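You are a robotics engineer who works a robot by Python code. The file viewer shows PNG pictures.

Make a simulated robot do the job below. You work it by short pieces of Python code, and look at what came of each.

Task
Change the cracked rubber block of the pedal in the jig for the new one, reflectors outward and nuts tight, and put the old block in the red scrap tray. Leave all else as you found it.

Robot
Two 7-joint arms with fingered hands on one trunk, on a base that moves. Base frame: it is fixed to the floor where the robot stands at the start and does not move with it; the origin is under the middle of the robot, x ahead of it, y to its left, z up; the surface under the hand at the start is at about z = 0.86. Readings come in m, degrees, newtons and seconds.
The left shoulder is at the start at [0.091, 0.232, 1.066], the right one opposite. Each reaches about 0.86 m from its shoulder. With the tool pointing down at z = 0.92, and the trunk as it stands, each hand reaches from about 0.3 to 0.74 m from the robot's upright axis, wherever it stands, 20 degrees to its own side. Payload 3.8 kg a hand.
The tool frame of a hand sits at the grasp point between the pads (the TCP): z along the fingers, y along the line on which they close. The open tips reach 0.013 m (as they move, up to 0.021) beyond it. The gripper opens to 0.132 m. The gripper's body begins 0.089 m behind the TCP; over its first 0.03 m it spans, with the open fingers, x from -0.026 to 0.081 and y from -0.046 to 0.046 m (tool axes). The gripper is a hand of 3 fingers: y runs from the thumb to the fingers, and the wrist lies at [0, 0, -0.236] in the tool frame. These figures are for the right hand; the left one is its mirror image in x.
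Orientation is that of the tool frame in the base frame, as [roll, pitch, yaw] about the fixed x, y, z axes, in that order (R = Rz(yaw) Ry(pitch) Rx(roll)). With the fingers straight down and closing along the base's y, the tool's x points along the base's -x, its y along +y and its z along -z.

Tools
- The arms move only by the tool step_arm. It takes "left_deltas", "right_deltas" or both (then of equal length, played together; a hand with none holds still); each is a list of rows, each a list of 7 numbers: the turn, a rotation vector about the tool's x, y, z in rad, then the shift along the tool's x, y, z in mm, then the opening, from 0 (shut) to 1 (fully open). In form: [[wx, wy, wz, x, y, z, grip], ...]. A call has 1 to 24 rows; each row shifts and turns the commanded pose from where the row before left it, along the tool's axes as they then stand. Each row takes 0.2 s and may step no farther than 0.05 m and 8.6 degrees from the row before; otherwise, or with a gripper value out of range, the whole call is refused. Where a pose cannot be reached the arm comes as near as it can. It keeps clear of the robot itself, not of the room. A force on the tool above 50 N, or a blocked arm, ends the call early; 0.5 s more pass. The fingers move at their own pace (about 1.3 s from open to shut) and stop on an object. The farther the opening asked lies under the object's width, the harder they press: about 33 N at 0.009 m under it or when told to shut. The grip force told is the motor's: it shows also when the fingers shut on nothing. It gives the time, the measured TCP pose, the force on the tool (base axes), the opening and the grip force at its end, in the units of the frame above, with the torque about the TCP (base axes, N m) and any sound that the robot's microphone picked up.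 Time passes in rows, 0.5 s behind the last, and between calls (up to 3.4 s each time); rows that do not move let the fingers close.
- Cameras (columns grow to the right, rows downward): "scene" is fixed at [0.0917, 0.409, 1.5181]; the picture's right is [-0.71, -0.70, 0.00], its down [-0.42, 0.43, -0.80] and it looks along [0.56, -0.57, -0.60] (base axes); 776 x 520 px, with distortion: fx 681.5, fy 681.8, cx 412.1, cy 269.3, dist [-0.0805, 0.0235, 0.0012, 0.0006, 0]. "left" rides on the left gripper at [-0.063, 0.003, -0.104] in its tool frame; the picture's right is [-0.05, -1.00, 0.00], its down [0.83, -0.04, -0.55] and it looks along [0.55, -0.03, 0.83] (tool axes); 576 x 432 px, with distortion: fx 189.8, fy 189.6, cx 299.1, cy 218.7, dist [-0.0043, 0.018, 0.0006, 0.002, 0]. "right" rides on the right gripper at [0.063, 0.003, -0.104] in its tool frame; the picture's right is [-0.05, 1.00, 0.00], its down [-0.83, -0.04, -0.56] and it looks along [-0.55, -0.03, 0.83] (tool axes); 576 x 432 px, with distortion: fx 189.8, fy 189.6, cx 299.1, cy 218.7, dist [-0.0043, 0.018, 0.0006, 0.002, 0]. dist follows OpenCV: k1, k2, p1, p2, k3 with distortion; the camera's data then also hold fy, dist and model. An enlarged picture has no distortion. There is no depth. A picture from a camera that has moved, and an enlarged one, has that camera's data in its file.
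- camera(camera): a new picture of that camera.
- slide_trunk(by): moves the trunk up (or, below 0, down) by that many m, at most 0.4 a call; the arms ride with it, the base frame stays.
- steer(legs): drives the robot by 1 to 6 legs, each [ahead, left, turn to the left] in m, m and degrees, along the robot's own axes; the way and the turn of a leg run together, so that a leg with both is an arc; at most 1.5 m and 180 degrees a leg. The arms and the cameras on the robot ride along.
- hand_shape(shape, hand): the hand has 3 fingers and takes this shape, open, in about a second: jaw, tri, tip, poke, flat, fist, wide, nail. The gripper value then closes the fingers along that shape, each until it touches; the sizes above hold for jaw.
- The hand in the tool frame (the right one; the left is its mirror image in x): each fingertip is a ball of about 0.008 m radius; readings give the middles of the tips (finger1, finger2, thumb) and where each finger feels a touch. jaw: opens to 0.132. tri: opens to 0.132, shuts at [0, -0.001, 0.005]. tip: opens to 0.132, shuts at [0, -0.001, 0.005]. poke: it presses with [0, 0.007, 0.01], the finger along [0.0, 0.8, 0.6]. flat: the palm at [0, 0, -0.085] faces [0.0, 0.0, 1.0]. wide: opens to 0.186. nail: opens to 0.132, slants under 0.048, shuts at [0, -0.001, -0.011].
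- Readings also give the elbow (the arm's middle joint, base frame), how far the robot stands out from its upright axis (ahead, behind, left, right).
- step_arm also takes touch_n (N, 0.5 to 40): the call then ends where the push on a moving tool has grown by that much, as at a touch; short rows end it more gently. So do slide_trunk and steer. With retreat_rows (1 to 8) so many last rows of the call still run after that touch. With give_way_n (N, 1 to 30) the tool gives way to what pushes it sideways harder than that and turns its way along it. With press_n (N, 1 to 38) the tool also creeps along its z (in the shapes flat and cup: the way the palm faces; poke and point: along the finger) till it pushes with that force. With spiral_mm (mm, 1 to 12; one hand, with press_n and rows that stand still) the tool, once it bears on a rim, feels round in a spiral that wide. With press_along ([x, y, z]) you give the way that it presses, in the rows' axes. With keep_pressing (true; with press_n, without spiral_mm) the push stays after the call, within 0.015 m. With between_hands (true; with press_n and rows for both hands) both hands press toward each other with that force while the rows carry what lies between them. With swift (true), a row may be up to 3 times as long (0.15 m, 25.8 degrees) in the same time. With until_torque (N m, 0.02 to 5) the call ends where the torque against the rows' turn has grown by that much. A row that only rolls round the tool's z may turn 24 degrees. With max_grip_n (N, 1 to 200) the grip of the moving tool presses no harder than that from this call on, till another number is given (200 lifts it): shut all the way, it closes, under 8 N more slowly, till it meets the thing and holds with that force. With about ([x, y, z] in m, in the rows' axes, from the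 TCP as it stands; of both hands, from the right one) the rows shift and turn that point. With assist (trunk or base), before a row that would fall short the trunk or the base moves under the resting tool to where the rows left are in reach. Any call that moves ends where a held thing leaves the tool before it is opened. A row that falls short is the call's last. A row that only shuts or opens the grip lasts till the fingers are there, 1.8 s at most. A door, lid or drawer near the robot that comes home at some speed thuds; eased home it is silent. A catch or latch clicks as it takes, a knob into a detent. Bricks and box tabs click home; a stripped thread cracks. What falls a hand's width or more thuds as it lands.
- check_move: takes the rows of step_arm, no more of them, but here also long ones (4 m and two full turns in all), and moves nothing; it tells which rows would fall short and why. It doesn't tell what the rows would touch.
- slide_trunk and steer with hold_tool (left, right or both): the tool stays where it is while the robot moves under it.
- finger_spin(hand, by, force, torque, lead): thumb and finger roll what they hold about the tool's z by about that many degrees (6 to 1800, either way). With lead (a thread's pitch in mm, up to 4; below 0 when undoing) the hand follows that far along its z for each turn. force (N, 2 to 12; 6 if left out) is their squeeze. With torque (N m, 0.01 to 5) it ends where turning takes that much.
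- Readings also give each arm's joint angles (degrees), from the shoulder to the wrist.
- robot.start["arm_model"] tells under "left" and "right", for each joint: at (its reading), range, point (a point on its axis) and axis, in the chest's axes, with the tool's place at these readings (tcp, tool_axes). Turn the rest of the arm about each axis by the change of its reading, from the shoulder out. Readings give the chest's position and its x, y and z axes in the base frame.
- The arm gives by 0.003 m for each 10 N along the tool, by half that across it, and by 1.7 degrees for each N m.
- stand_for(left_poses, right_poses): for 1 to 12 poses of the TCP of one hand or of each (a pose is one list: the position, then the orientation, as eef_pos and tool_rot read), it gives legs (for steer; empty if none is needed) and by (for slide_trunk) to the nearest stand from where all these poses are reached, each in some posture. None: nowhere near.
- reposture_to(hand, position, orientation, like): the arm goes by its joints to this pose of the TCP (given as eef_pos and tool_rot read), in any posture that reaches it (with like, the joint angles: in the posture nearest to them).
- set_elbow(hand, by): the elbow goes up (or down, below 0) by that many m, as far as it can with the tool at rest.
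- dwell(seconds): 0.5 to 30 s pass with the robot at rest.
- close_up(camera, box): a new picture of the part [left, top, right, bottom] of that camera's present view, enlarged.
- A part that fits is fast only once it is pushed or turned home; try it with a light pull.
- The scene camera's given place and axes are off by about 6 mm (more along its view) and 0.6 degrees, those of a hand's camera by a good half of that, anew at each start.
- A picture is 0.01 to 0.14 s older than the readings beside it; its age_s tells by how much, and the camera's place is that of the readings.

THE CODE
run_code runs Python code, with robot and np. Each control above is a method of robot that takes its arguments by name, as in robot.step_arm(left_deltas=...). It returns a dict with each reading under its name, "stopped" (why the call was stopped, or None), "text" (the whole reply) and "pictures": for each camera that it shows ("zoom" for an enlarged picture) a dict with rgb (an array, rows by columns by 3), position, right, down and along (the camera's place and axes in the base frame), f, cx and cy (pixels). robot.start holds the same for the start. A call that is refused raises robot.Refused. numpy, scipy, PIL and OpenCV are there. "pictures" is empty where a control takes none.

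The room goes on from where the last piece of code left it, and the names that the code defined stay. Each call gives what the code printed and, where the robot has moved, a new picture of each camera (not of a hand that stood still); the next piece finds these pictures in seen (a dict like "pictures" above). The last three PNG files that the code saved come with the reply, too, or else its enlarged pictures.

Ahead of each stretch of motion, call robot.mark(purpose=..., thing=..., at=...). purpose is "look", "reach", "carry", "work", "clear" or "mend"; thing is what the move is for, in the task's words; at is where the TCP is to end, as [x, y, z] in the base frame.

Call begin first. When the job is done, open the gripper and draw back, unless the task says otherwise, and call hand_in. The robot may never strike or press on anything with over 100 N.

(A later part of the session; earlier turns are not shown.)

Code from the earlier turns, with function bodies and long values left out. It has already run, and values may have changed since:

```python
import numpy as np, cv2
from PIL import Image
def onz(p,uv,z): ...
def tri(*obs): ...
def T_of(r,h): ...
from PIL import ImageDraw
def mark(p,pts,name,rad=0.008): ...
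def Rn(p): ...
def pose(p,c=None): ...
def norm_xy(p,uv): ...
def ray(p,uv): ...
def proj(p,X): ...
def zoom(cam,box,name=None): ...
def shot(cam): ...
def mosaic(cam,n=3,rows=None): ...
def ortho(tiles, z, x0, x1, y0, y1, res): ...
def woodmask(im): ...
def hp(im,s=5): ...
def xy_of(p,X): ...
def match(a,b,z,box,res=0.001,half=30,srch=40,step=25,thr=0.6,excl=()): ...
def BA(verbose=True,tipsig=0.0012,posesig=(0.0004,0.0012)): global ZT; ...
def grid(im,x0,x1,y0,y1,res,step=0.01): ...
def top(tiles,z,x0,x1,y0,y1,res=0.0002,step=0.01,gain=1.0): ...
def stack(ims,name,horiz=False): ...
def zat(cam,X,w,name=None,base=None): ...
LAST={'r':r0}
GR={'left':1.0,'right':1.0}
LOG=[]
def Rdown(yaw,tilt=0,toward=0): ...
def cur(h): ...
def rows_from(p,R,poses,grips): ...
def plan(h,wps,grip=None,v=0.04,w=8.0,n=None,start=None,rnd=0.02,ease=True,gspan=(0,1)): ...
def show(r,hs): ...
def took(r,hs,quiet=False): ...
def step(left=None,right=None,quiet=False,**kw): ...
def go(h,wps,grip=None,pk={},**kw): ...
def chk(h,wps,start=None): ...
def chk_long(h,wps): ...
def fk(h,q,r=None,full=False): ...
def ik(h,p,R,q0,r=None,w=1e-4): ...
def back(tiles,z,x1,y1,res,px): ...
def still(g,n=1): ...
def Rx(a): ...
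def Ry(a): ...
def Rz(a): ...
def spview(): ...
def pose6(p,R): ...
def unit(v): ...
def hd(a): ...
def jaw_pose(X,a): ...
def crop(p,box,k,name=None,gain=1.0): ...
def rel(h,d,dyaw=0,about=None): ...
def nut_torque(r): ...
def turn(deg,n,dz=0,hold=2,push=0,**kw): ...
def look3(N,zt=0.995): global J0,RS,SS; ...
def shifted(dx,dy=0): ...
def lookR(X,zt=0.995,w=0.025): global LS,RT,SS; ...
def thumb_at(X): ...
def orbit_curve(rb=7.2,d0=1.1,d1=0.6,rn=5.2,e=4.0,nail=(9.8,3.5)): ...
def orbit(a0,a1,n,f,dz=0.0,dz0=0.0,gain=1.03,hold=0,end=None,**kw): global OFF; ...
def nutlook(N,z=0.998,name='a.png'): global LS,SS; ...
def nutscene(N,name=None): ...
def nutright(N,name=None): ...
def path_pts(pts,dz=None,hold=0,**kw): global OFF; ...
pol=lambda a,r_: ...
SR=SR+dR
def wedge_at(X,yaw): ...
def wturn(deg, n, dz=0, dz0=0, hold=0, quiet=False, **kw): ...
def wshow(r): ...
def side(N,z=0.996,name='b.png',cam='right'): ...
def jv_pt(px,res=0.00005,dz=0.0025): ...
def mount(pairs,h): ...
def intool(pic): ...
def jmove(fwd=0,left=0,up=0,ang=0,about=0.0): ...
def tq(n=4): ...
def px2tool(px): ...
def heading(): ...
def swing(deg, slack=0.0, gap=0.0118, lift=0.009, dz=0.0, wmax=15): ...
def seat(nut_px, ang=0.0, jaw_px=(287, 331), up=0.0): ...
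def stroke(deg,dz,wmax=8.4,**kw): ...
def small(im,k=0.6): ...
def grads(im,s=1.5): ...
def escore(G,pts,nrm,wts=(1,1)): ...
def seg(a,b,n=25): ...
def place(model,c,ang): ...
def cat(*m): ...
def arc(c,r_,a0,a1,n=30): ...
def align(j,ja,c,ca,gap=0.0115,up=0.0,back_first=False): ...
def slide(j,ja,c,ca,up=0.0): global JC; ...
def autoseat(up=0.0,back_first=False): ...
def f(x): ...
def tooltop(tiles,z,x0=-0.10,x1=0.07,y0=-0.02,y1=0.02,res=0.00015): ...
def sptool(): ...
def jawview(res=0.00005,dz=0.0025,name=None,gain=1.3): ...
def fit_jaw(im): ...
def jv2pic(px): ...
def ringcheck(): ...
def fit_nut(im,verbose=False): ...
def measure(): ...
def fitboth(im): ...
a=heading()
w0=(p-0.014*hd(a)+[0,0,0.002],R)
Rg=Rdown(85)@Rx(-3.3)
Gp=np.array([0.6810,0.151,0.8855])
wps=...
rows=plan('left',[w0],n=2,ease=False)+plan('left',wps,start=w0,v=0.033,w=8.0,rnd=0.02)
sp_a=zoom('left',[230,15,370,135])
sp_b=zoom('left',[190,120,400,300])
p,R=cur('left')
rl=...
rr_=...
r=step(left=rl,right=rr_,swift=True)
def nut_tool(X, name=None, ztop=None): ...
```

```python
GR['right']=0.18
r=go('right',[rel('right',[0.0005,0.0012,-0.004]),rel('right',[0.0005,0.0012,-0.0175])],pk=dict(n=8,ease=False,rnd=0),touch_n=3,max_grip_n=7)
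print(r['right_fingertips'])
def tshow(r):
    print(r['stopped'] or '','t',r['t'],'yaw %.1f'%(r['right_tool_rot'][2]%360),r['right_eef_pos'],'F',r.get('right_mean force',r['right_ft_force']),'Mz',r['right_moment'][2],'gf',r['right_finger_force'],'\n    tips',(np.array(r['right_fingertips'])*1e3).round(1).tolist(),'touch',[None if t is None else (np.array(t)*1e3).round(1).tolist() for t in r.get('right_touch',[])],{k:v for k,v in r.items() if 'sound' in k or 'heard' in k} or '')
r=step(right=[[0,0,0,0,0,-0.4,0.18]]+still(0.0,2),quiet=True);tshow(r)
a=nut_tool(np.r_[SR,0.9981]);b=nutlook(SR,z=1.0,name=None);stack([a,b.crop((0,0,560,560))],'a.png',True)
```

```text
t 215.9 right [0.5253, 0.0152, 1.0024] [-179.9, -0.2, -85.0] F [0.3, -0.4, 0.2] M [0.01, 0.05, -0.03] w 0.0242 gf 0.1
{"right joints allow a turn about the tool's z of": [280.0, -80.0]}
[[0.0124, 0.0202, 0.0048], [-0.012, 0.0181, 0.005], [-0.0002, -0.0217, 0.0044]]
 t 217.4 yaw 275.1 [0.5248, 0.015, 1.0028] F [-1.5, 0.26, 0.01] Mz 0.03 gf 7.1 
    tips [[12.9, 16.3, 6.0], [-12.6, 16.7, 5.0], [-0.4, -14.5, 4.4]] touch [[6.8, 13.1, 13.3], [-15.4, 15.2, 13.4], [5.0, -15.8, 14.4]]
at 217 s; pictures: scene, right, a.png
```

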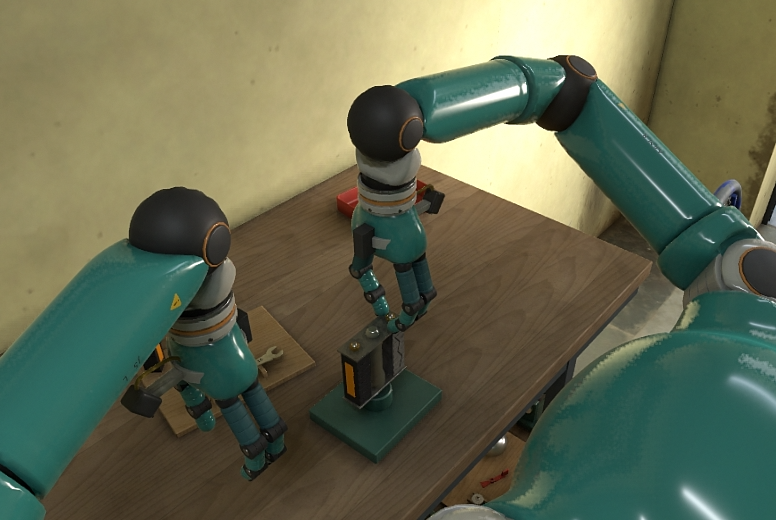

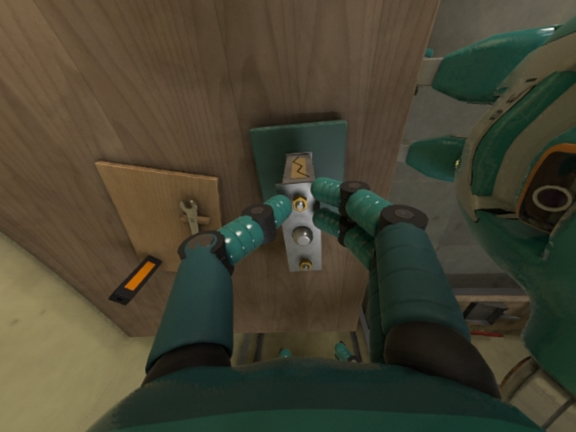

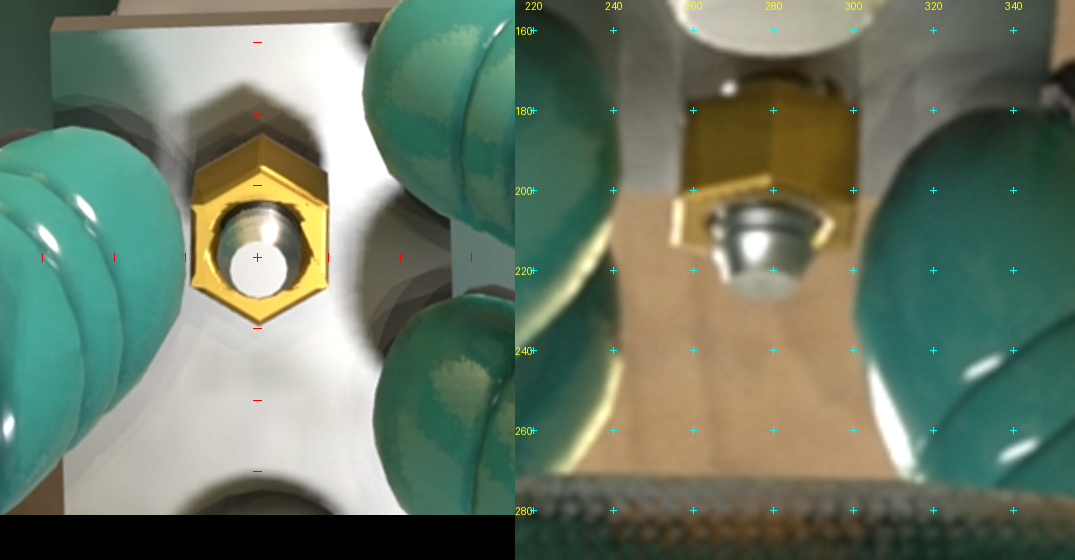

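```python
r=step(right=[[0,0,0,0,0,-1.0,0.16],[0,0,0,0.5,0,-1.9,0.16],[0,0,0,0,0,0,0.16]]+still(0.0,2),quiet=True,max_grip_n=8);tshow(r)
a=nut_tool(np.r_[SR,0.9981]);b=nutlook(SR,z=1.0,name=None);stack([a,b.crop((0,0,560,560))],'a.png',True)
```

```text
t 219.6 yaw 275.0 [0.5258, 0.0151, 1.0071] F [0.67, -0.03, 0.37] Mz -0.04 gf 5.2 
    tips [[12.1, 3.1, 3.9], [-12.2, 3.8, 4.3], [0.2, -7.6, 3.6]] touch [None, None, [-0.2, -2.6, 5.7]]
at 220 s; pictures: scene, right, a.png
```

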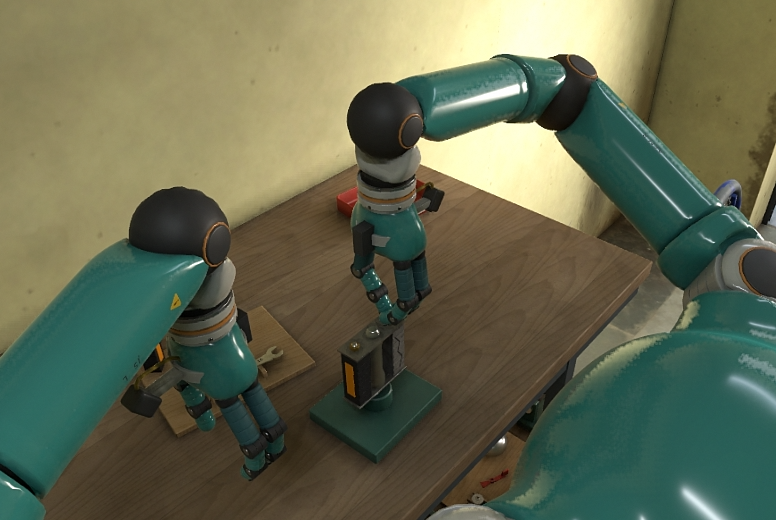

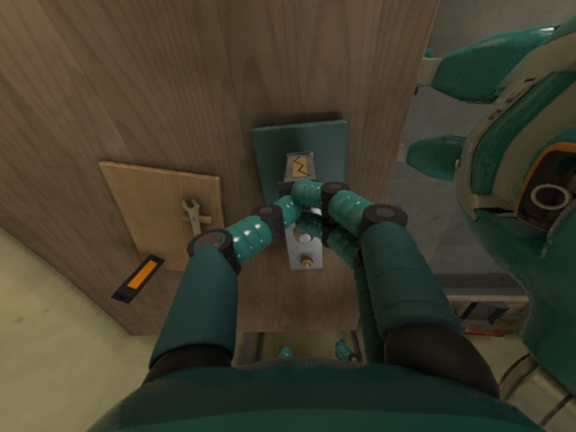

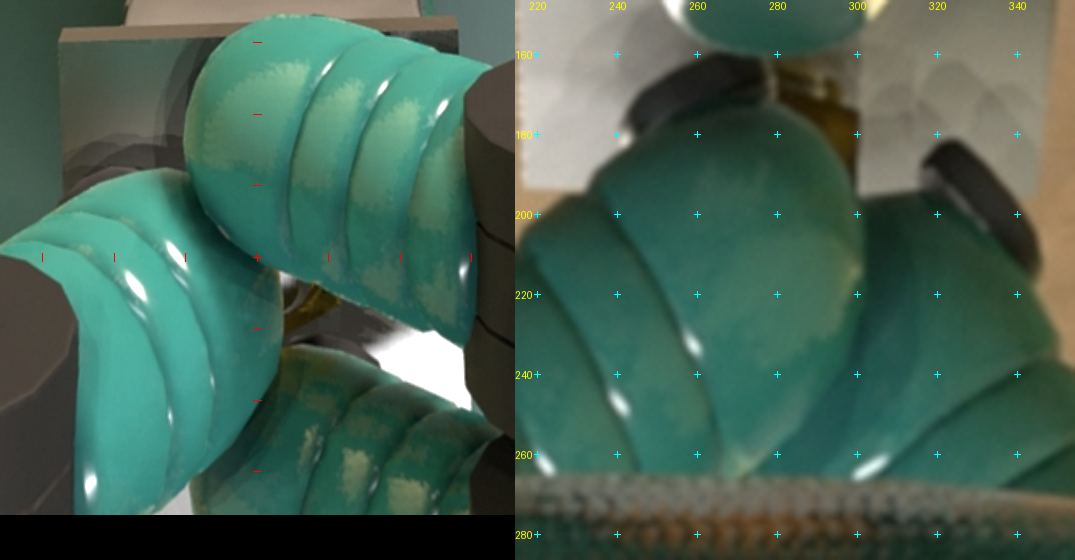

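```python
import inspect
lookR([0.5255,0.0145,0.996])
```

```text
at 220 s; pictures: a.png, b.png, c.png
```

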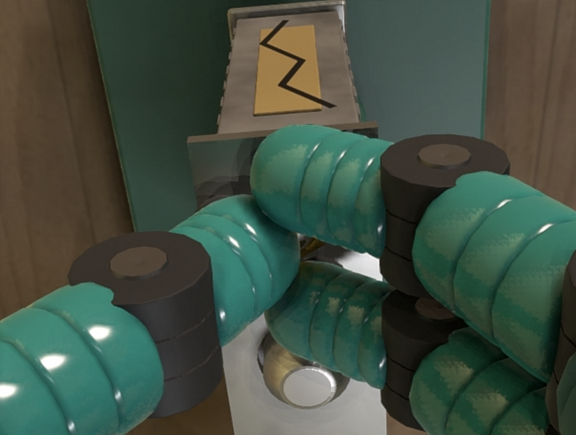

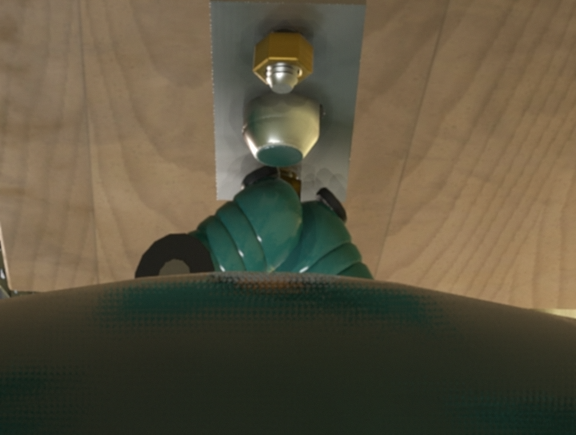

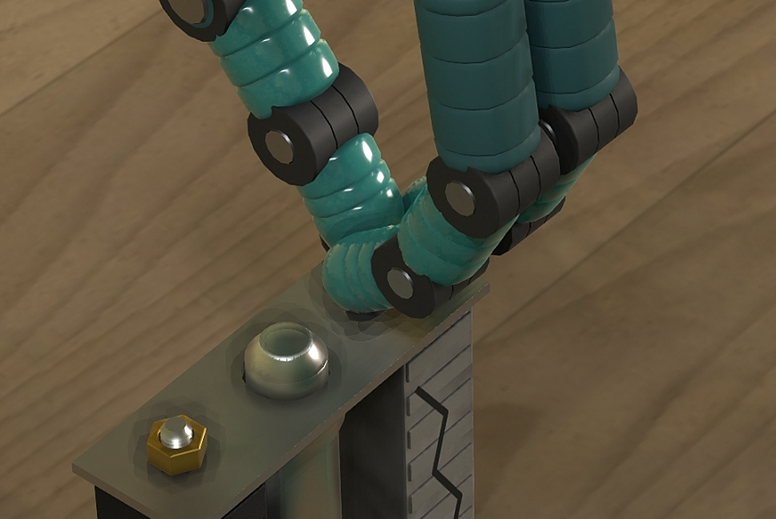

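```python
s=shot('scene');Image.fromarray(s['rgb']).save('a.png')
zat('scene',[0.69,0.15,0.88],200,'b.png',base=s)
zat('scene',[0.52,0.045,0.92],260,'c.png',base=s)
for l in LOG:
    for h in ('left','right'):
        if l.get(h+'_shape') not in (None,'jaw'): print(l['t'],h,l[h+'_shape'],l[h+'_gripper_width'],l[h+'_fingertips'])
```

```text
47.9 right tip 0.1321 [[0.0112, 0.0734, 0.0043], [-0.0119, 0.0737, 0.0051], [0.0004, -0.0751, 0.0041]]
50.3 right tip 0.0247 [[0.0119, 0.02, 0.0048], [-0.0118, 0.0194, 0.0055], [-0.0006, -0.0223, 0.0035]]
51.2 right tip 0.013 [[0.0117, 0.0111, 0.0045], [-0.012, 0.0107, 0.0041], [-0.0002, -0.0127, 0.0022]]
52.1 right nail 0.1251 [[0.0124, 0.0734, 0.0064], [-0.0118, 0.0729, 0.0066], [0.0, -0.0734, 0.0055]]
55.1 right nail 0.0209 [[0.0119, 0.0182, -0.011], [-0.0123, 0.0178, -0.0118], [0.0002, -0.0195, -0.0119]]
56.0 right tip 0.1309 [[0.012, 0.0735, 0.0058], [-0.0122, 0.0734, 0.0057], [-0.0005, -0.0734, 0.0058]]
57.5 right tip 0.1309 [[0.012, 0.0747, 0.0051], [-0.0118, 0.0736, 0.0044], [0.0003, -0.0744, 0.0041]]
59.9 right tip 0.1314 [[0.012, 0.0747, 0.0051], [-0.0118, 0.0736, 0.0044], [-0.0004, -0.076, 0.0036]]
61.2 right tip 0.1306 [[0.012, 0.0747, 0.0051], [-0.0118, 0.0736, 0.0044], [-0.0005, -0.0754, 0.0035]]
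62.4 right tip 0.1312 [[0.012, 0.0747, 0.0051], [-0.0118, 0.0736, 0.0044], [0.0003, -0.0748, 0.0054]]
63.3 right tip 0.1305 [[0.012, 0.0747, 0.0051], [-0.0118, 0.0736, 0.0044], [-0.0002, -0.0739, 0.0041]]
64.0 right tip 0.1296 [[0.012, 0.0747, 0.0051], [-0.0118, 0.0736, 0.0044], [-0.0002, -0.0739, 0.0041]]
64.8 right tip 0.1313 [[0.012, 0.0747, 0.0051], [-0.0118, 0.0736, 0.0044], [-0.0003, -0.0751, 0.0043]]
65.7 right tip 0.1303 [[0.012, 0.0747, 0.0051], [-0.0118, 0.0736, 0.0044], [-0.0003, -0.0751, 0.0043]]
68.0 right tip 0.1304 [[0.012, 0.0747, 0.0051], [-0.0118, 0.0736, 0.0044], [-0.0002, -0.0685, 0.0061]]
69.4 right tip 0.1312 [[0.012, 0.0747, 0.0051], [-0.0118, 0.0736, 0.0044], [-0.0003, -0.0767, 0.0024]]
74.3 right tip 0.088 [[0.0112, 0.0526, 0.0063], [-0.012, 0.053, 0.0061], [0.0006, -0.0535, 0.0042]]
76.7 right tip 0.0881 [[0.0121, 0.0528, 0.0052], [-0.0118, 0.0527, 0.0044], [0.0006, -0.0535, 0.0042]]
77.5 right tip 0.1126 [[0.012, 0.0651, 0.006], [-0.0112, 0.0662, 0.0064], [-0.0001, -0.0672, 0.0044]]
79.5 right tip 0.1158 [[0.0115, 0.0654, 0.0049], [-0.0112, 0.0658, 0.0047], [0.0004, -0.0682, 0.0035]]
81.5 right tip 0.1149 [[0.0122, 0.0652, 0.0051], [-0.0112, 0.0658, 0.0047], [0.0004, -0.0682, 0.0035]]
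83.0 right tip 0.1172 [[0.0121, 0.0668, 0.0044], [-0.0119, 0.0678, 0.005], [0.0004, -0.0682, 0.0035]]
84.3 right tip 0.1159 [[0.0111, 0.0665, 0.0045], [-0.0124, 0.0661, 0.0051], [0.0004, -0.0682, 0.0035]]
89.0 right tip 0.1162 [[0.0111, 0.0665, 0.0045], [-0.0126, 0.0672, 0.0065], [0.0001, -0.0664, 0.0039]]
90.0 right tip 0.1162 [[0.0111, 0.0665, 0.0045], [-0.0126, 0.0672, 0.0065], [0.0001, -0.0664, 0.0039]]
91.2 right tip 0.1162 [[0.0111, 0.0665, 0.0045], [-0.0126, 0.0672, 0.0065], [0.0001, -0.0664, 0.0039]]
93.5 right tip 0.1162 [[0.0111, 0.0665, 0.0045], [-0.0126, 0.0672, 0.0065], [0.0001, -0.0664, 0.0039]]
94.0 right tip 0.1162 [[0.0111, 0.0665, 0.0045], [-0.0126, 0.0672, 0.0065], [0.0001, -0.0664, 0.0039]]
94.5 right tip 0.1162 [[0.0111, 0.0665, 0.0045], [-0.0126, 0.0672, 0.0065], [0.0001, -0.0664, 0.0039]]
95.0 right tip 0.1162 [[0.0111, 0.0665, 0.0045], [-0.0126, 0.0672, 0.0065], [0.0001, -0.0664, 0.0039]]
98.2 right tip 0.1162 [[0.0111, 0.0665, 0.0045], [-0.0126, 0.0672, 0.0065], [0.0001, -0.0664, 0.0039]]
98.7 right tip 0.1162 [[0.0111, 0.0665, 0.0045], [-0.0126, 0.0672, 0.0065], [0.0001, -0.0664, 0.0039]]
99.2 right tip 0.1162 [[0.0111, 0.0665, 0.0045], [-0.0126, 0.0672, 0.0065], [0.0001, -0.0664, 0.0039]]
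99.7 right tip 0.1162 [[0.0111, 0.0665, 0.0045], [-0.0126, 0.0672, 0.0065], [0.0001, -0.0664, 0.0039]]
103.8 right tip 0.1162 [[0.0111, 0.0665, 0.0045], [-0.0126, 0.0672, 0.0065], [0.0001, -0.0664, 0.0039]]
105.3 right tip 0.1162 [[0.0111, 0.0665, 0.0045], [-0.0126, 0.0672, 0.0065], [0.0001, -0.0664, 0.0039]]
110.4 right tip 0.1162 [[0.0111, 0.0665, 0.0045], [-0.0126, 0.0672, 0.0065], [0.0001, -0.0664, 0.0039]]
114.5 right tip 0.1162 [[0.0111, 0.0665, 0.0045], [-0.0126, 0.0672, 0.0065], [0.0001, -0.0664, 0.0039]]
116.1 right tip 0.1162 [[0.0111, 0.0665, 0.0045], [-0.0126, 0.0672, 0.0065], [0.0001, -0.0664, 0.0039]]
117.4 right tip 0.1162 [[0.0111, 0.0665, 0.0045], [-0.0126, 0.0672, 0.0065], [0.0001, -0.0664, 0.0039]]
118.7 right tip 0.1162 [[0.0111, 0.0665, 0.0045], [-0.0126, 0.0672, 0.0065], [0.0001, -0.0664, 0.0039]]
123.3 right tip 0.1162 [[0.0111, 0.0665, 0.0045], [-0.0126, 0.0672, 0.0065], [0.0001, -0.0664, 0.0039]]
127.3 right tip 0.1162 [[0.0111, 0.0665, 0.0045], [-0.0126, 0.0672, 0.0065], [0.0001, -0.0664, 0.0039]]
127.9 right tip 0.1162 [[0.0111, 0.0665, 0.0045], [-0.0126, 0.0672, 0.0065], [0.0001, -0.0664, 0.0039]]
129.3 right tip 0.1162 [[0.0111, 0.0665, 0.0045], [-0.0126, 0.0672, 0.0065], [0.0001, -0.0664, 0.0039]]
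134.3 right tip 0.1162 [[0.0111, 0.0665, 0.0045], [-0.0126, 0.0672, 0.0065], [0.0001, -0.0664, 0.0039]]
138.6 right tip 0.1162 [[0.0111, 0.0665, 0.0045], [-0.0126, 0.0672, 0.0065], [0.0001, -0.0664, 0.0039]]
142.4 right tip 0.1162 [[0.0111, 0.0665, 0.0045], [-0.0126, 0.0672, 0.0065], [0.0001, -0.0664, 0.0039]]
145.0 right tip 0.1162 [[0.0111, 0.0665, 0.0045], [-0.0126, 0.0672, 0.0065], [0.0001, -0.0664, 0.0039]]
147.3 right tip 0.1162 [[0.0111, 0.0665, 0.0045], [-0.0126, 0.0672, 0.0065], [0.0001, -0.0664, 0.0039]]
149.5 right tip 0.1162 [[0.0111, 0.0665, 0.0045], [-0.0126, 0.0672, 0.0065], [0.0001, -0.0664, 0.0039]]
151.3 right tip 0.1162 [[0.0111, 0.0665, 0.0045], [-0.0126, 0.0672, 0.0065], [0.0001, -0.0664, 0.0039]]
151.9 right tip 0.1162 [[0.0111, 0.0665, 0.0045], [-0.0126, 0.0672, 0.0065], [0.0001, -0.0664, 0.0039]]
152.4 right tip 0.1162 [[0.0111, 0.0665, 0.0045], [-0.0126, 0.0672, 0.0065], [0.0001, -0.0664, 0.0039]]
155.4 right tip 0.1162 [[0.0111, 0.0665, 0.0045], [-0.0126, 0.0672, 0.0065], [0.0001, -0.0664, 0.0039]]
156.3 right tip 0.1162 [[0.0111, 0.0665, 0.0045], [-0.0126, 0.0672, 0.0065], [0.0001, -0.0664, 0.0039]]
157.1 right tip 0.1162 [[0.0111, 0.0665, 0.0045], [-0.0126, 0.0672, 0.0065], [0.0001, -0.0664, 0.0039]]
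158.4 right tip 0.1162 [[0.0111, 0.0665, 0.0045], [-0.0126, 0.0672, 0.0065], [0.0001, -0.0664, 0.0039]]
162.8 right tip 0.1162 [[0.0111, 0.0665, 0.0045], [-0.0126, 0.0672, 0.0065], [0.0001, -0.0664, 0.0039]]
167.7 right tip 0.1162 [[0.0111, 0.0665, 0.0045], [-0.0126, 0.0672, 0.0065], [0.0001, -0.0664, 0.0039]]
168.4 right tip 0.1162 [[0.0111, 0.0665, 0.0045], [-0.0126, 0.0672, 0.0065], [0.0001, -0.0664, 0.0039]]
169.8 right tip 0.1162 [[0.0111, 0.0665, 0.0045], [-0.0126, 0.0672, 0.0065], [0.0001, -0.0664, 0.0039]]
174.8 right tip 0.1162 [[0.0111, 0.0665, 0.0045], [-0.0126, 0.0672, 0.0065], [0.0001, -0.0664, 0.0039]]
179.5 right tip 0.1162 [[0.0111, 0.0665, 0.0045], [-0.0126, 0.0672, 0.0065], [0.0001, -0.0664, 0.0039]]
180.2 right tip 0.1162 [[0.0111, 0.0665, 0.0045], [-0.0126, 0.0672, 0.0065], [0.0001, -0.0664, 0.0039]]
180.9 right tip 0.1162 [[0.0111, 0.0665, 0.0045], [-0.0126, 0.0672, 0.0065], [0.0001, -0.0664, 0.0039]]
181.6 right tip 0.1162 [[0.0111, 0.0665, 0.0045], [-0.0126, 0.0672, 0.0065], [0.0001, -0.0664, 0.0039]]
183.0 right tip 0.1162 [[0.0111, 0.0665, 0.0045], [-0.0126, 0.0672, 0.0065], [0.0001, -0.0664, 0.0039]]
188.0 right tip 0.1162 [[0.0111, 0.0665, 0.0045], [-0.0126, 0.0672, 0.0065], [0.0001, -0.0664, 0.0039]]
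192.7 right tip 0.1162 [[0.0111, 0.0665, 0.0045], [-0.0126, 0.0672, 0.0065], [0.0001, -0.0664, 0.0039]]
193.4 right tip 0.1162 [[0.0111, 0.0665, 0.0045], [-0.0126, 0.0672, 0.0065], [0.0001, -0.0664, 0.0039]]
194.7 right tip 0.1162 [[0.0111, 0.0665, 0.0045], [-0.0126, 0.0672, 0.0065], [0.0001, -0.0664, 0.0039]]
199.6 right tip 0.1162 [[0.0111, 0.0665, 0.0045], [-0.0126, 0.0672, 0.0065], [0.0001, -0.0664, 0.0039]]
204.8 right tip 0.1162 [[0.0111, 0.0665, 0.0045], [-0.0126, 0.0672, 0.0065], [0.0001, -0.0664, 0.0039]]
206.7 right tip 0.1162 [[0.0111, 0.0665, 0.0045], [-0.0126, 0.0672, 0.0065], [0.0001, -0.0664, 0.0039]]
208.2 right tip 0.1162 [[0.0111, 0.0665, 0.0045], [-0.0126, 0.0672, 0.0065], [0.0001, -0.0664, 0.0039]]
at 220 s; pictures: a.png, b.png, c.png
```

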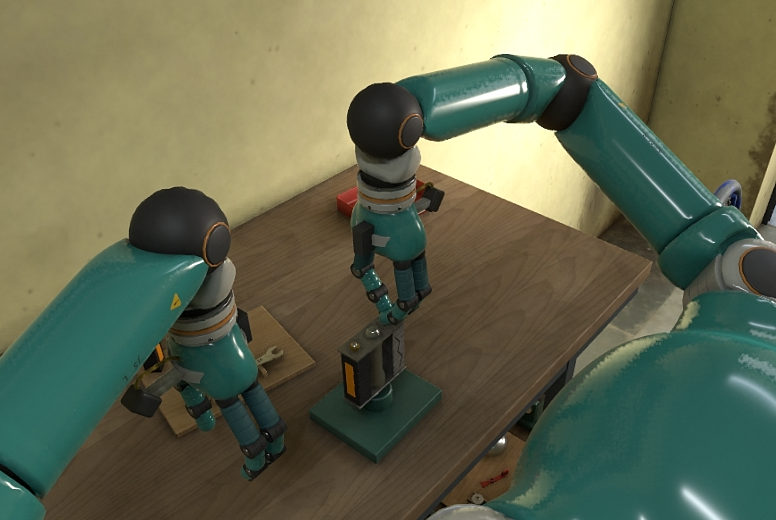

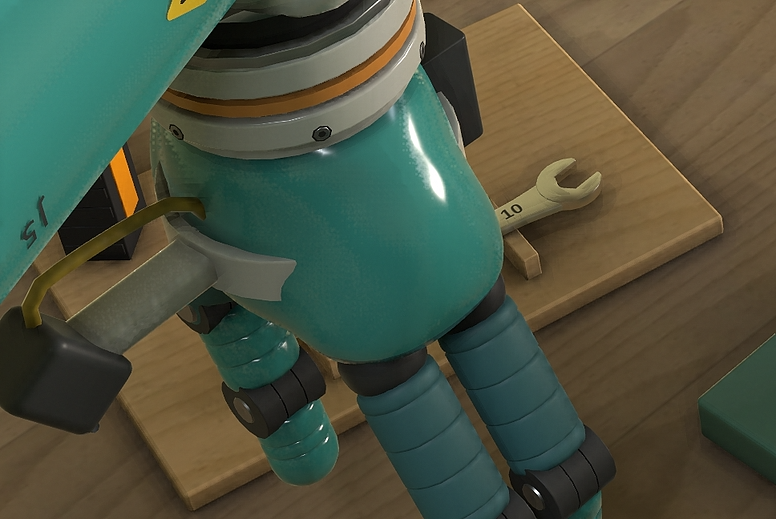

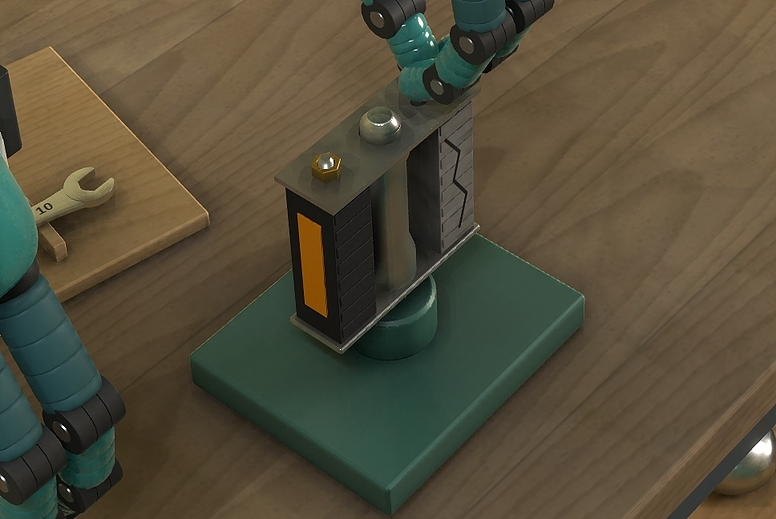

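```python
NT=np.array([0,0.002,0.0])
NR=np.array([0.5257,0.0150]);NL=NR+0.0624*hd(96.9)[:2]
def tpose(N,z,yaw):
    R=Rdown(yaw);return (np.r_[N[:2],z]-R@NT,R)
robot.mark(purpose='reach',thing='nut of the cracked block',at=[0.5277,0.0152,1.0055])
p,R=cur('right');q,Q=tpose(NR,1.0055,275)
rows=still(0.14)+rows_from(p,R,[((p+q)/2,Q),(q,Q)],[0.14,0.14])+still(0.0)+still(0.0,2)
r=step(right=rows,max_grip_n=8,quiet=True);tshow(r)
lookR(np.r_[NR,0.996])
```

```text
t 222.5 yaw 275.0 [0.5283, 0.0153, 1.0055] F [0.98, 0.01, 1.32] Mz 0.01 gf 5.0 
    tips [[12.1, 3.1, 3.9], [-12.6, 2.6, 4.0], [0.2, -7.6, 3.6]] touch [[6.4, 3.2, 8.4], [-5.6, 2.3, 8.3], [0.3, -2.3, 8.9]]
at 223 s; pictures: scene, a.png, b.png, c.png
```

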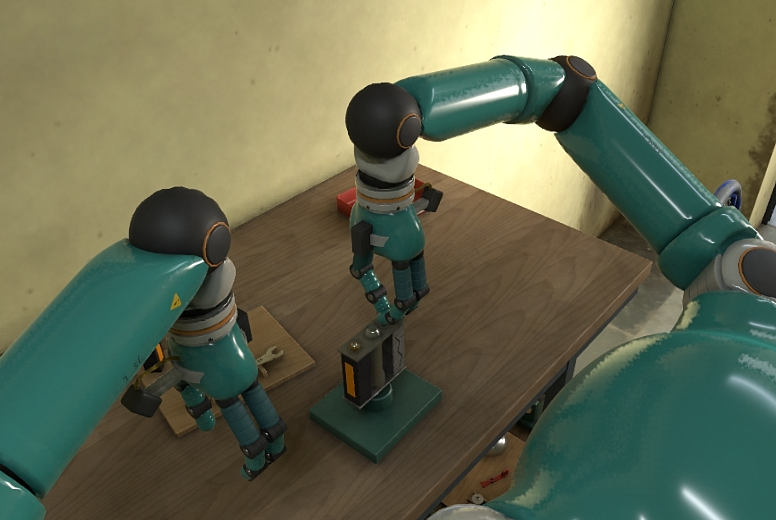

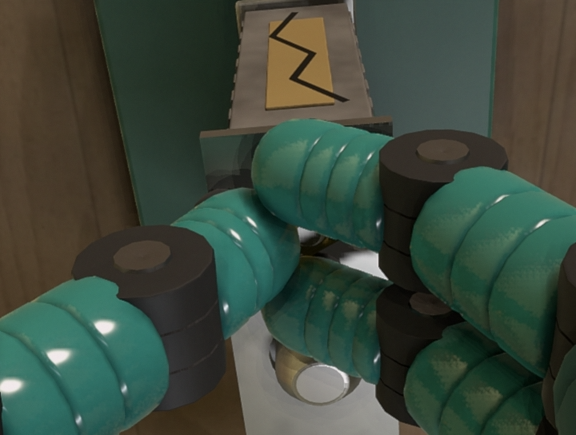

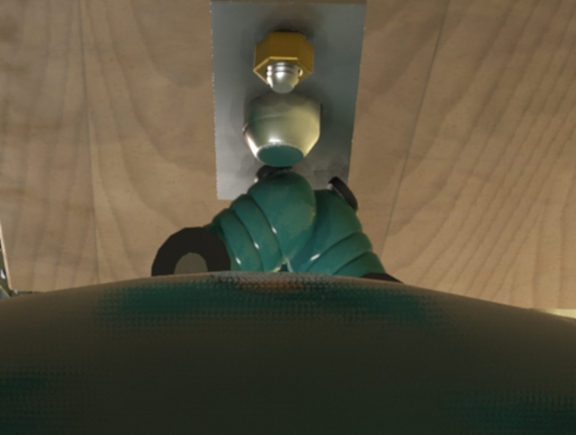

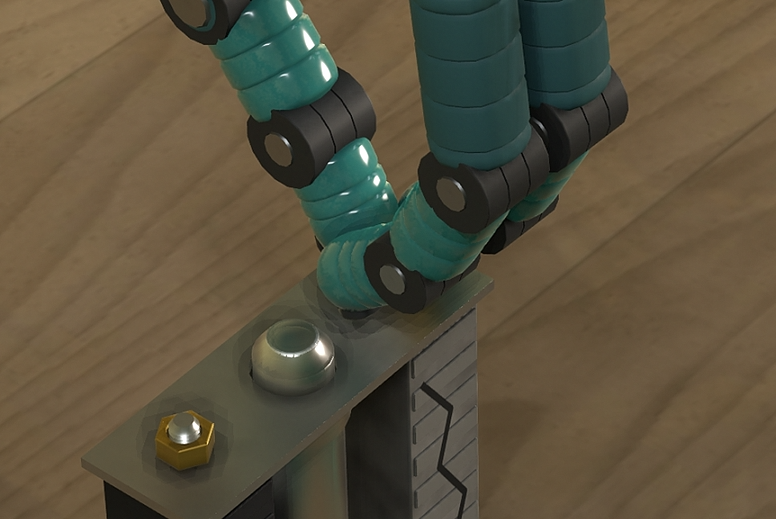

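```python
NT=np.array([0,0.0026,0.0])
def rollrows(deg,dz,g,wmax=24,n=None):
    # deg>0: anticlockwise from above; dz>0: up; to be run with about=NT and swift
    n=n or int(np.ceil(abs(deg)/wmax+0.9));w=np.ones(n)
    if n>2: w[0]=w[-1]=0.55
    w/=w.sum()
    return [[0,0,float(-np.radians(deg*k)),0,0,float(-dz*k*1e3),g] for k in w]
ABT=lambda:[float(v) for v in NT]
robot.mark(purpose='work',thing='nut of the cracked block',at=[0.526,0.017,1.0053])
B0=zat('right',np.r_[NR,0.997],60)
r=step(right=rollrows(75,-0.0002,0.0,wmax=20),about=ABT(),swift=True,quiet=True);tshow(r)
B1=zat('right',np.r_[NR,0.997],60)
stack([Image.fromarray(np.clip(b['rgb']*1.6,0,255).astype(np.uint8)) for b in (B0,B1)],'a.png',True)
nutlook(NR,0.996,'b.png')
```

```text
t 224.2 yaw 350.2 [0.5263, 0.0175, 1.0054] F [0.1, 2.3, 2.7] Mz -0.01 gf 4.9 
    tips [[11.7, 1.6, 3.5], [-11.5, 0.8, 3.5], [0.2, -5.1, 3.2]] touch [None, [-5.9, 1.1, 6.9], [0.0, -1.2, 7.7]]
at 224 s; pictures: scene, right, a.png, b.png
```

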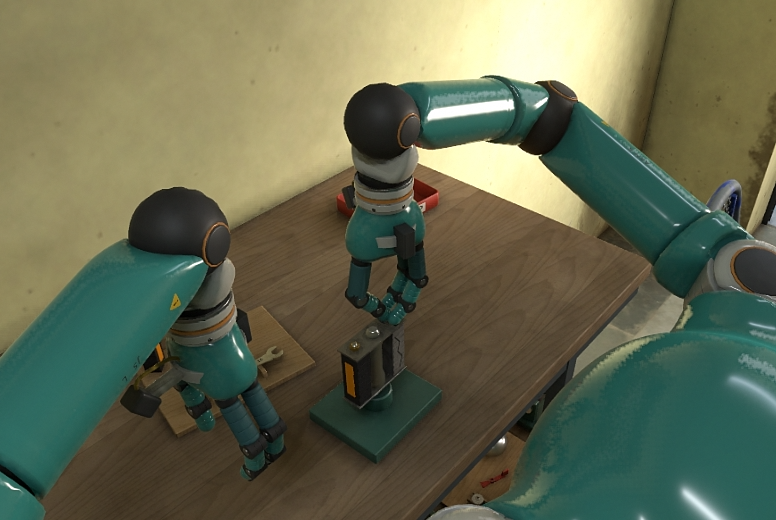

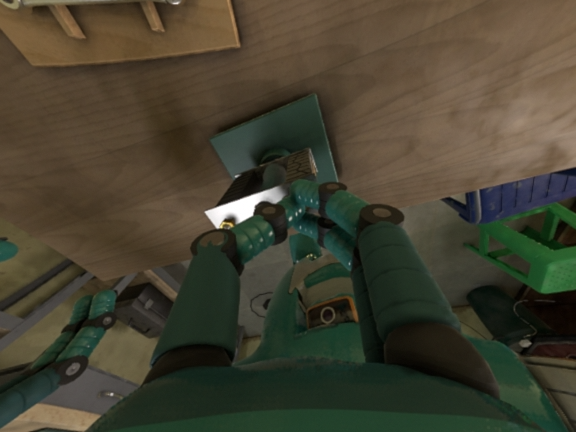

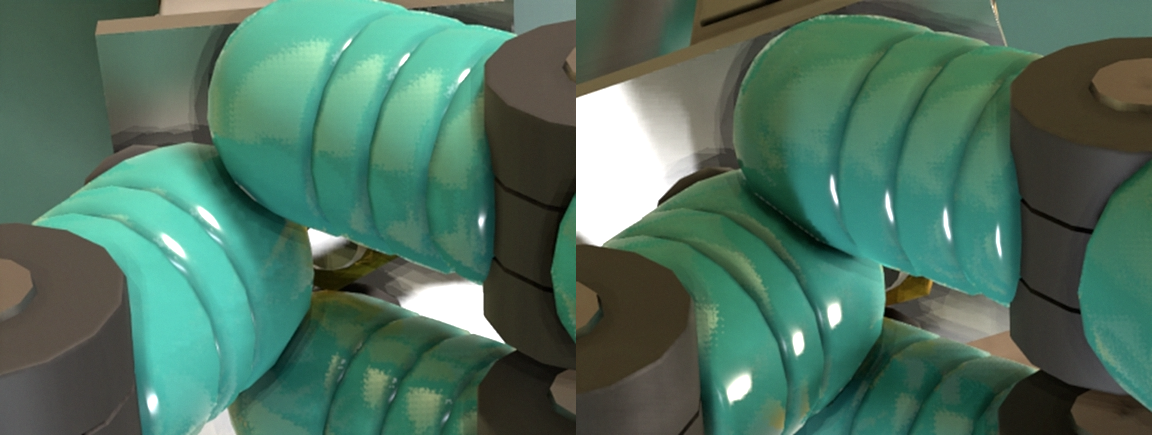

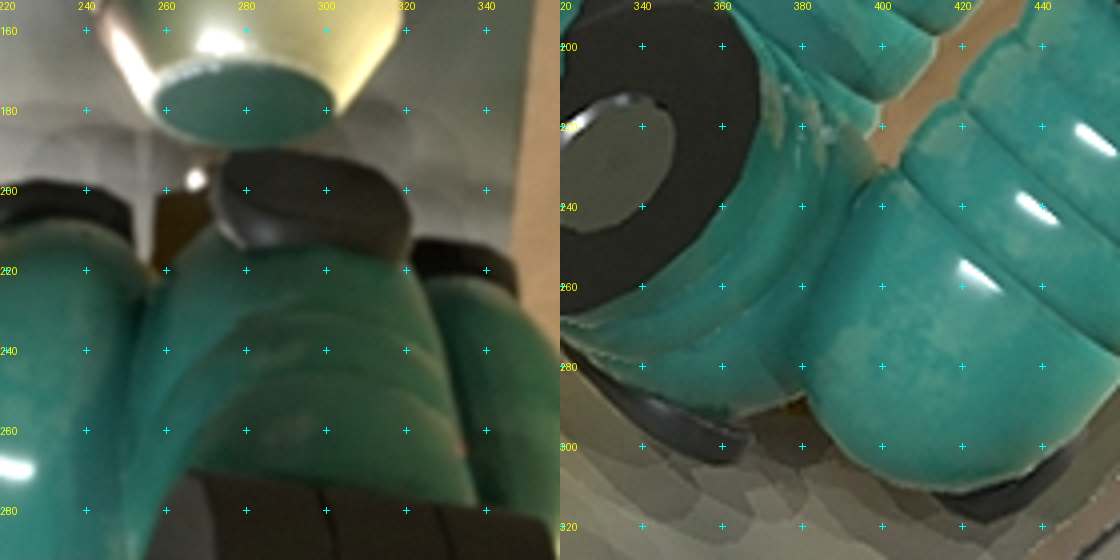

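```python
robot.mark(purpose='work',thing='nut of the cracked block',at=[0.528,0.015,1.020])
rows=[[0,0,0,0,0,-3,0.1],[0,0,float(np.radians(5)),0,0,-7,0.2],[0,0,float(np.radians(20)),0,0,-4,0.25],[0,0,float(np.radians(22)),0,0,-1,0.25],[0,0,float(np.radians(18)),0,0,0,0.25],[0,0,float(np.radians(10)),0,0,0,0.25]]
r=step(right=rows,about=ABT(),swift=True,quiet=True);tshow(r)
a=nut_tool(np.r_[NR,0.9985]);b=nutlook(NR,0.996,None);stack([a,b],'a.png',True)
nutlook(NL,0.996,'b.png')
```

```text
t 225.9 yaw 274.8 [0.5267, 0.0154, 1.021] F [0.6, -0.1, 0.2] Mz 0.01 gf 0.0 
    tips [[12.4, 23.9, 5.0], [-11.8, 24.7, 5.0], [0.3, -26.4, 4.0]] touch []
at 226 s; pictures: scene, right, a.png, b.png
```

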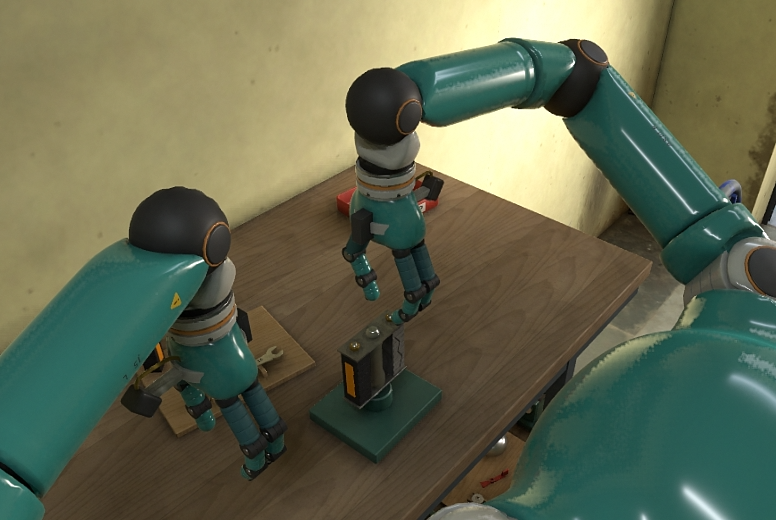

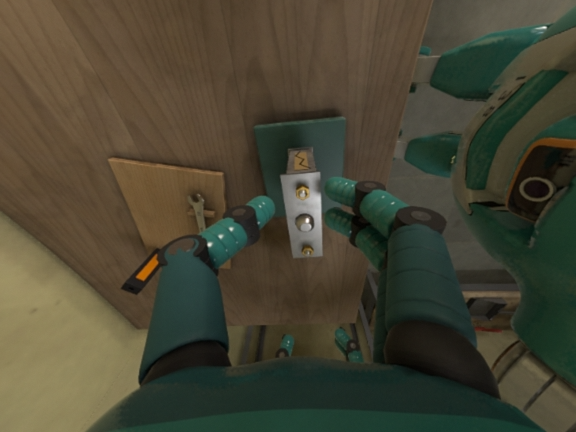

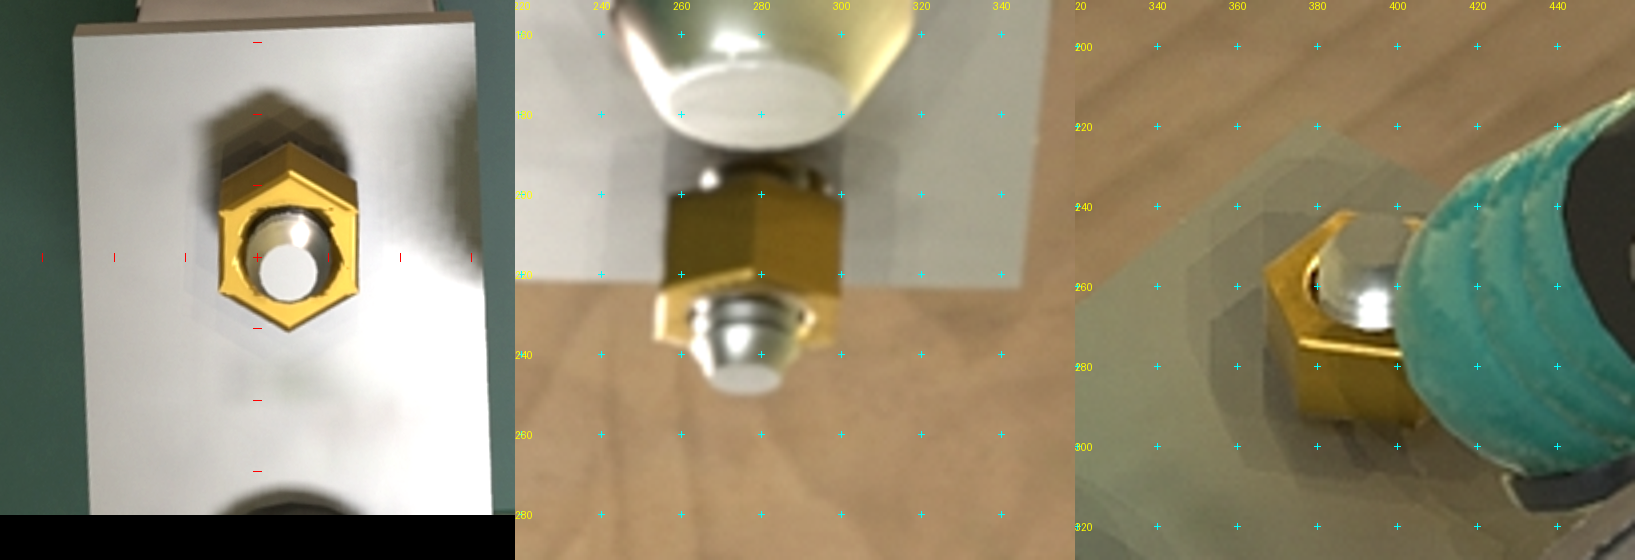

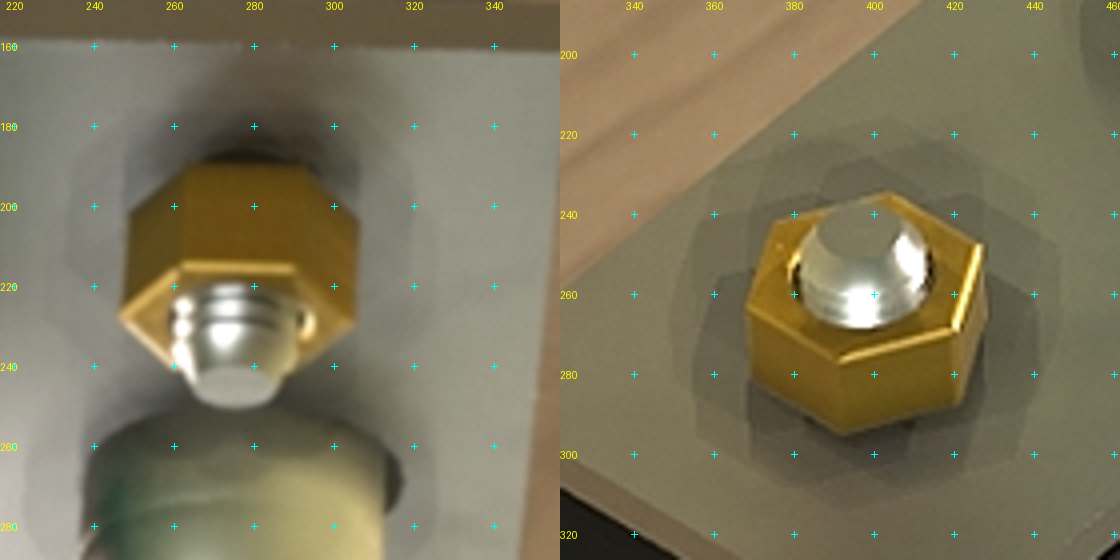

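```python
NR=np.array([0.5253,0.0152]);NL=NR+0.0624*hd(96.9)[:2]
TH=np.array([0,-0.068,0.0038])
def thumb_at(X,yaw): R=Rdown(yaw);return (np.array(X)-R@TH,R)
def orb(N,a,r,z,yaw):
    # thumb on a circle round N, at heading a; more room where the nail faces the nut
    R=Rdown(yaw);k=max(0,hd(a)@R[:,1])
    return thumb_at(np.r_[N[:2],z]+(r+0.0015*k*k)*hd(a),yaw)
for yaw in (277,):
    chk_long('right',[orb(NR,7,0.02,1.017,yaw),orb(NR,7,0.018,0.9995,yaw)]+[orb(NR,a,0.011,0.9995,yaw) for a in (7,97,187,277)])
    chk_long('right',[orb(NL,7,0.02,1.017,yaw),orb(NL,7,0.018,0.9995,yaw)]+[orb(NL,a,0.011,0.9995,yaw) for a in (7,97,187,277)])
LREF=zat('left',np.r_[NR,0.996],96)
```

```text
every row is in reach
right fingertips at the last pose, as now bent (base frame): [[0.437, -0.019, 0.998], [0.433, 0.004, 0.998], [0.485, -0.001, 0.999]]
every row is in reach
right fingertips at the last pose, as now bent (base frame): [[0.43, 0.043, 0.998], [0.425, 0.066, 0.998], [0.478, 0.061, 0.999]]
at 226 s; pictures: scene, 589_zoom.png
```

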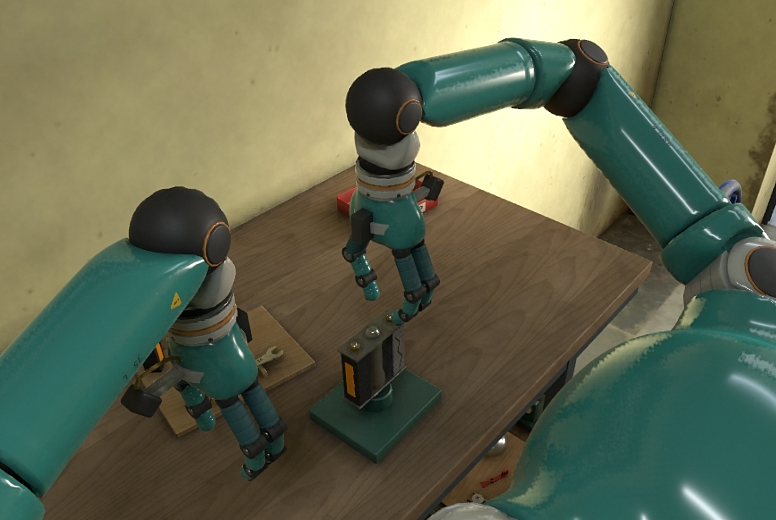

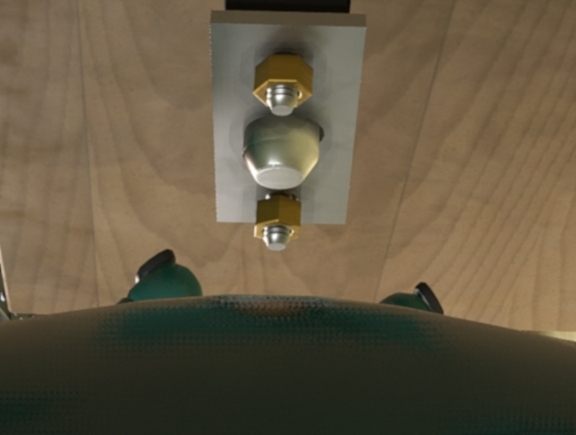

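```python
tg=orb(NR,-8,0.0175,0.9997,277)
robot.mark(purpose='reach',thing='nut of the cracked block',at=[float(v) for v in tg[0]])
p,R=cur('right')
r=go('right',[((p+tg[0])/2+[0,0,0.005],tg[1]),tg],0.88,pk=dict(n=6,gspan=(0,0.6)),quiet=True);tshow(r)
Z=zat('left',np.r_[NR,0.996],96);u,v=proj(Z,np.r_[NR,0.996]).astype(int);a=crop(Z,(u-140,v-70,u+70,v+70),4,None,1.2)
S=zat('scene',np.r_[NR,0.997],100);stack([a,Image.fromarray(S['rgb'])],'a.png',True)
```

```text
t 227.6 yaw 277.4 [0.4762, 0.0037, 1.0044] F [0.3, -0.6, -0.1] Mz 0.03 gf 0.0 
    tips [[12.3, 65.2, 5.5], [-11.6, 65.4, 4.9], [-0.2, -66.9, 3.6]] touch []
at 228 s; pictures: scene, right, a.png
```

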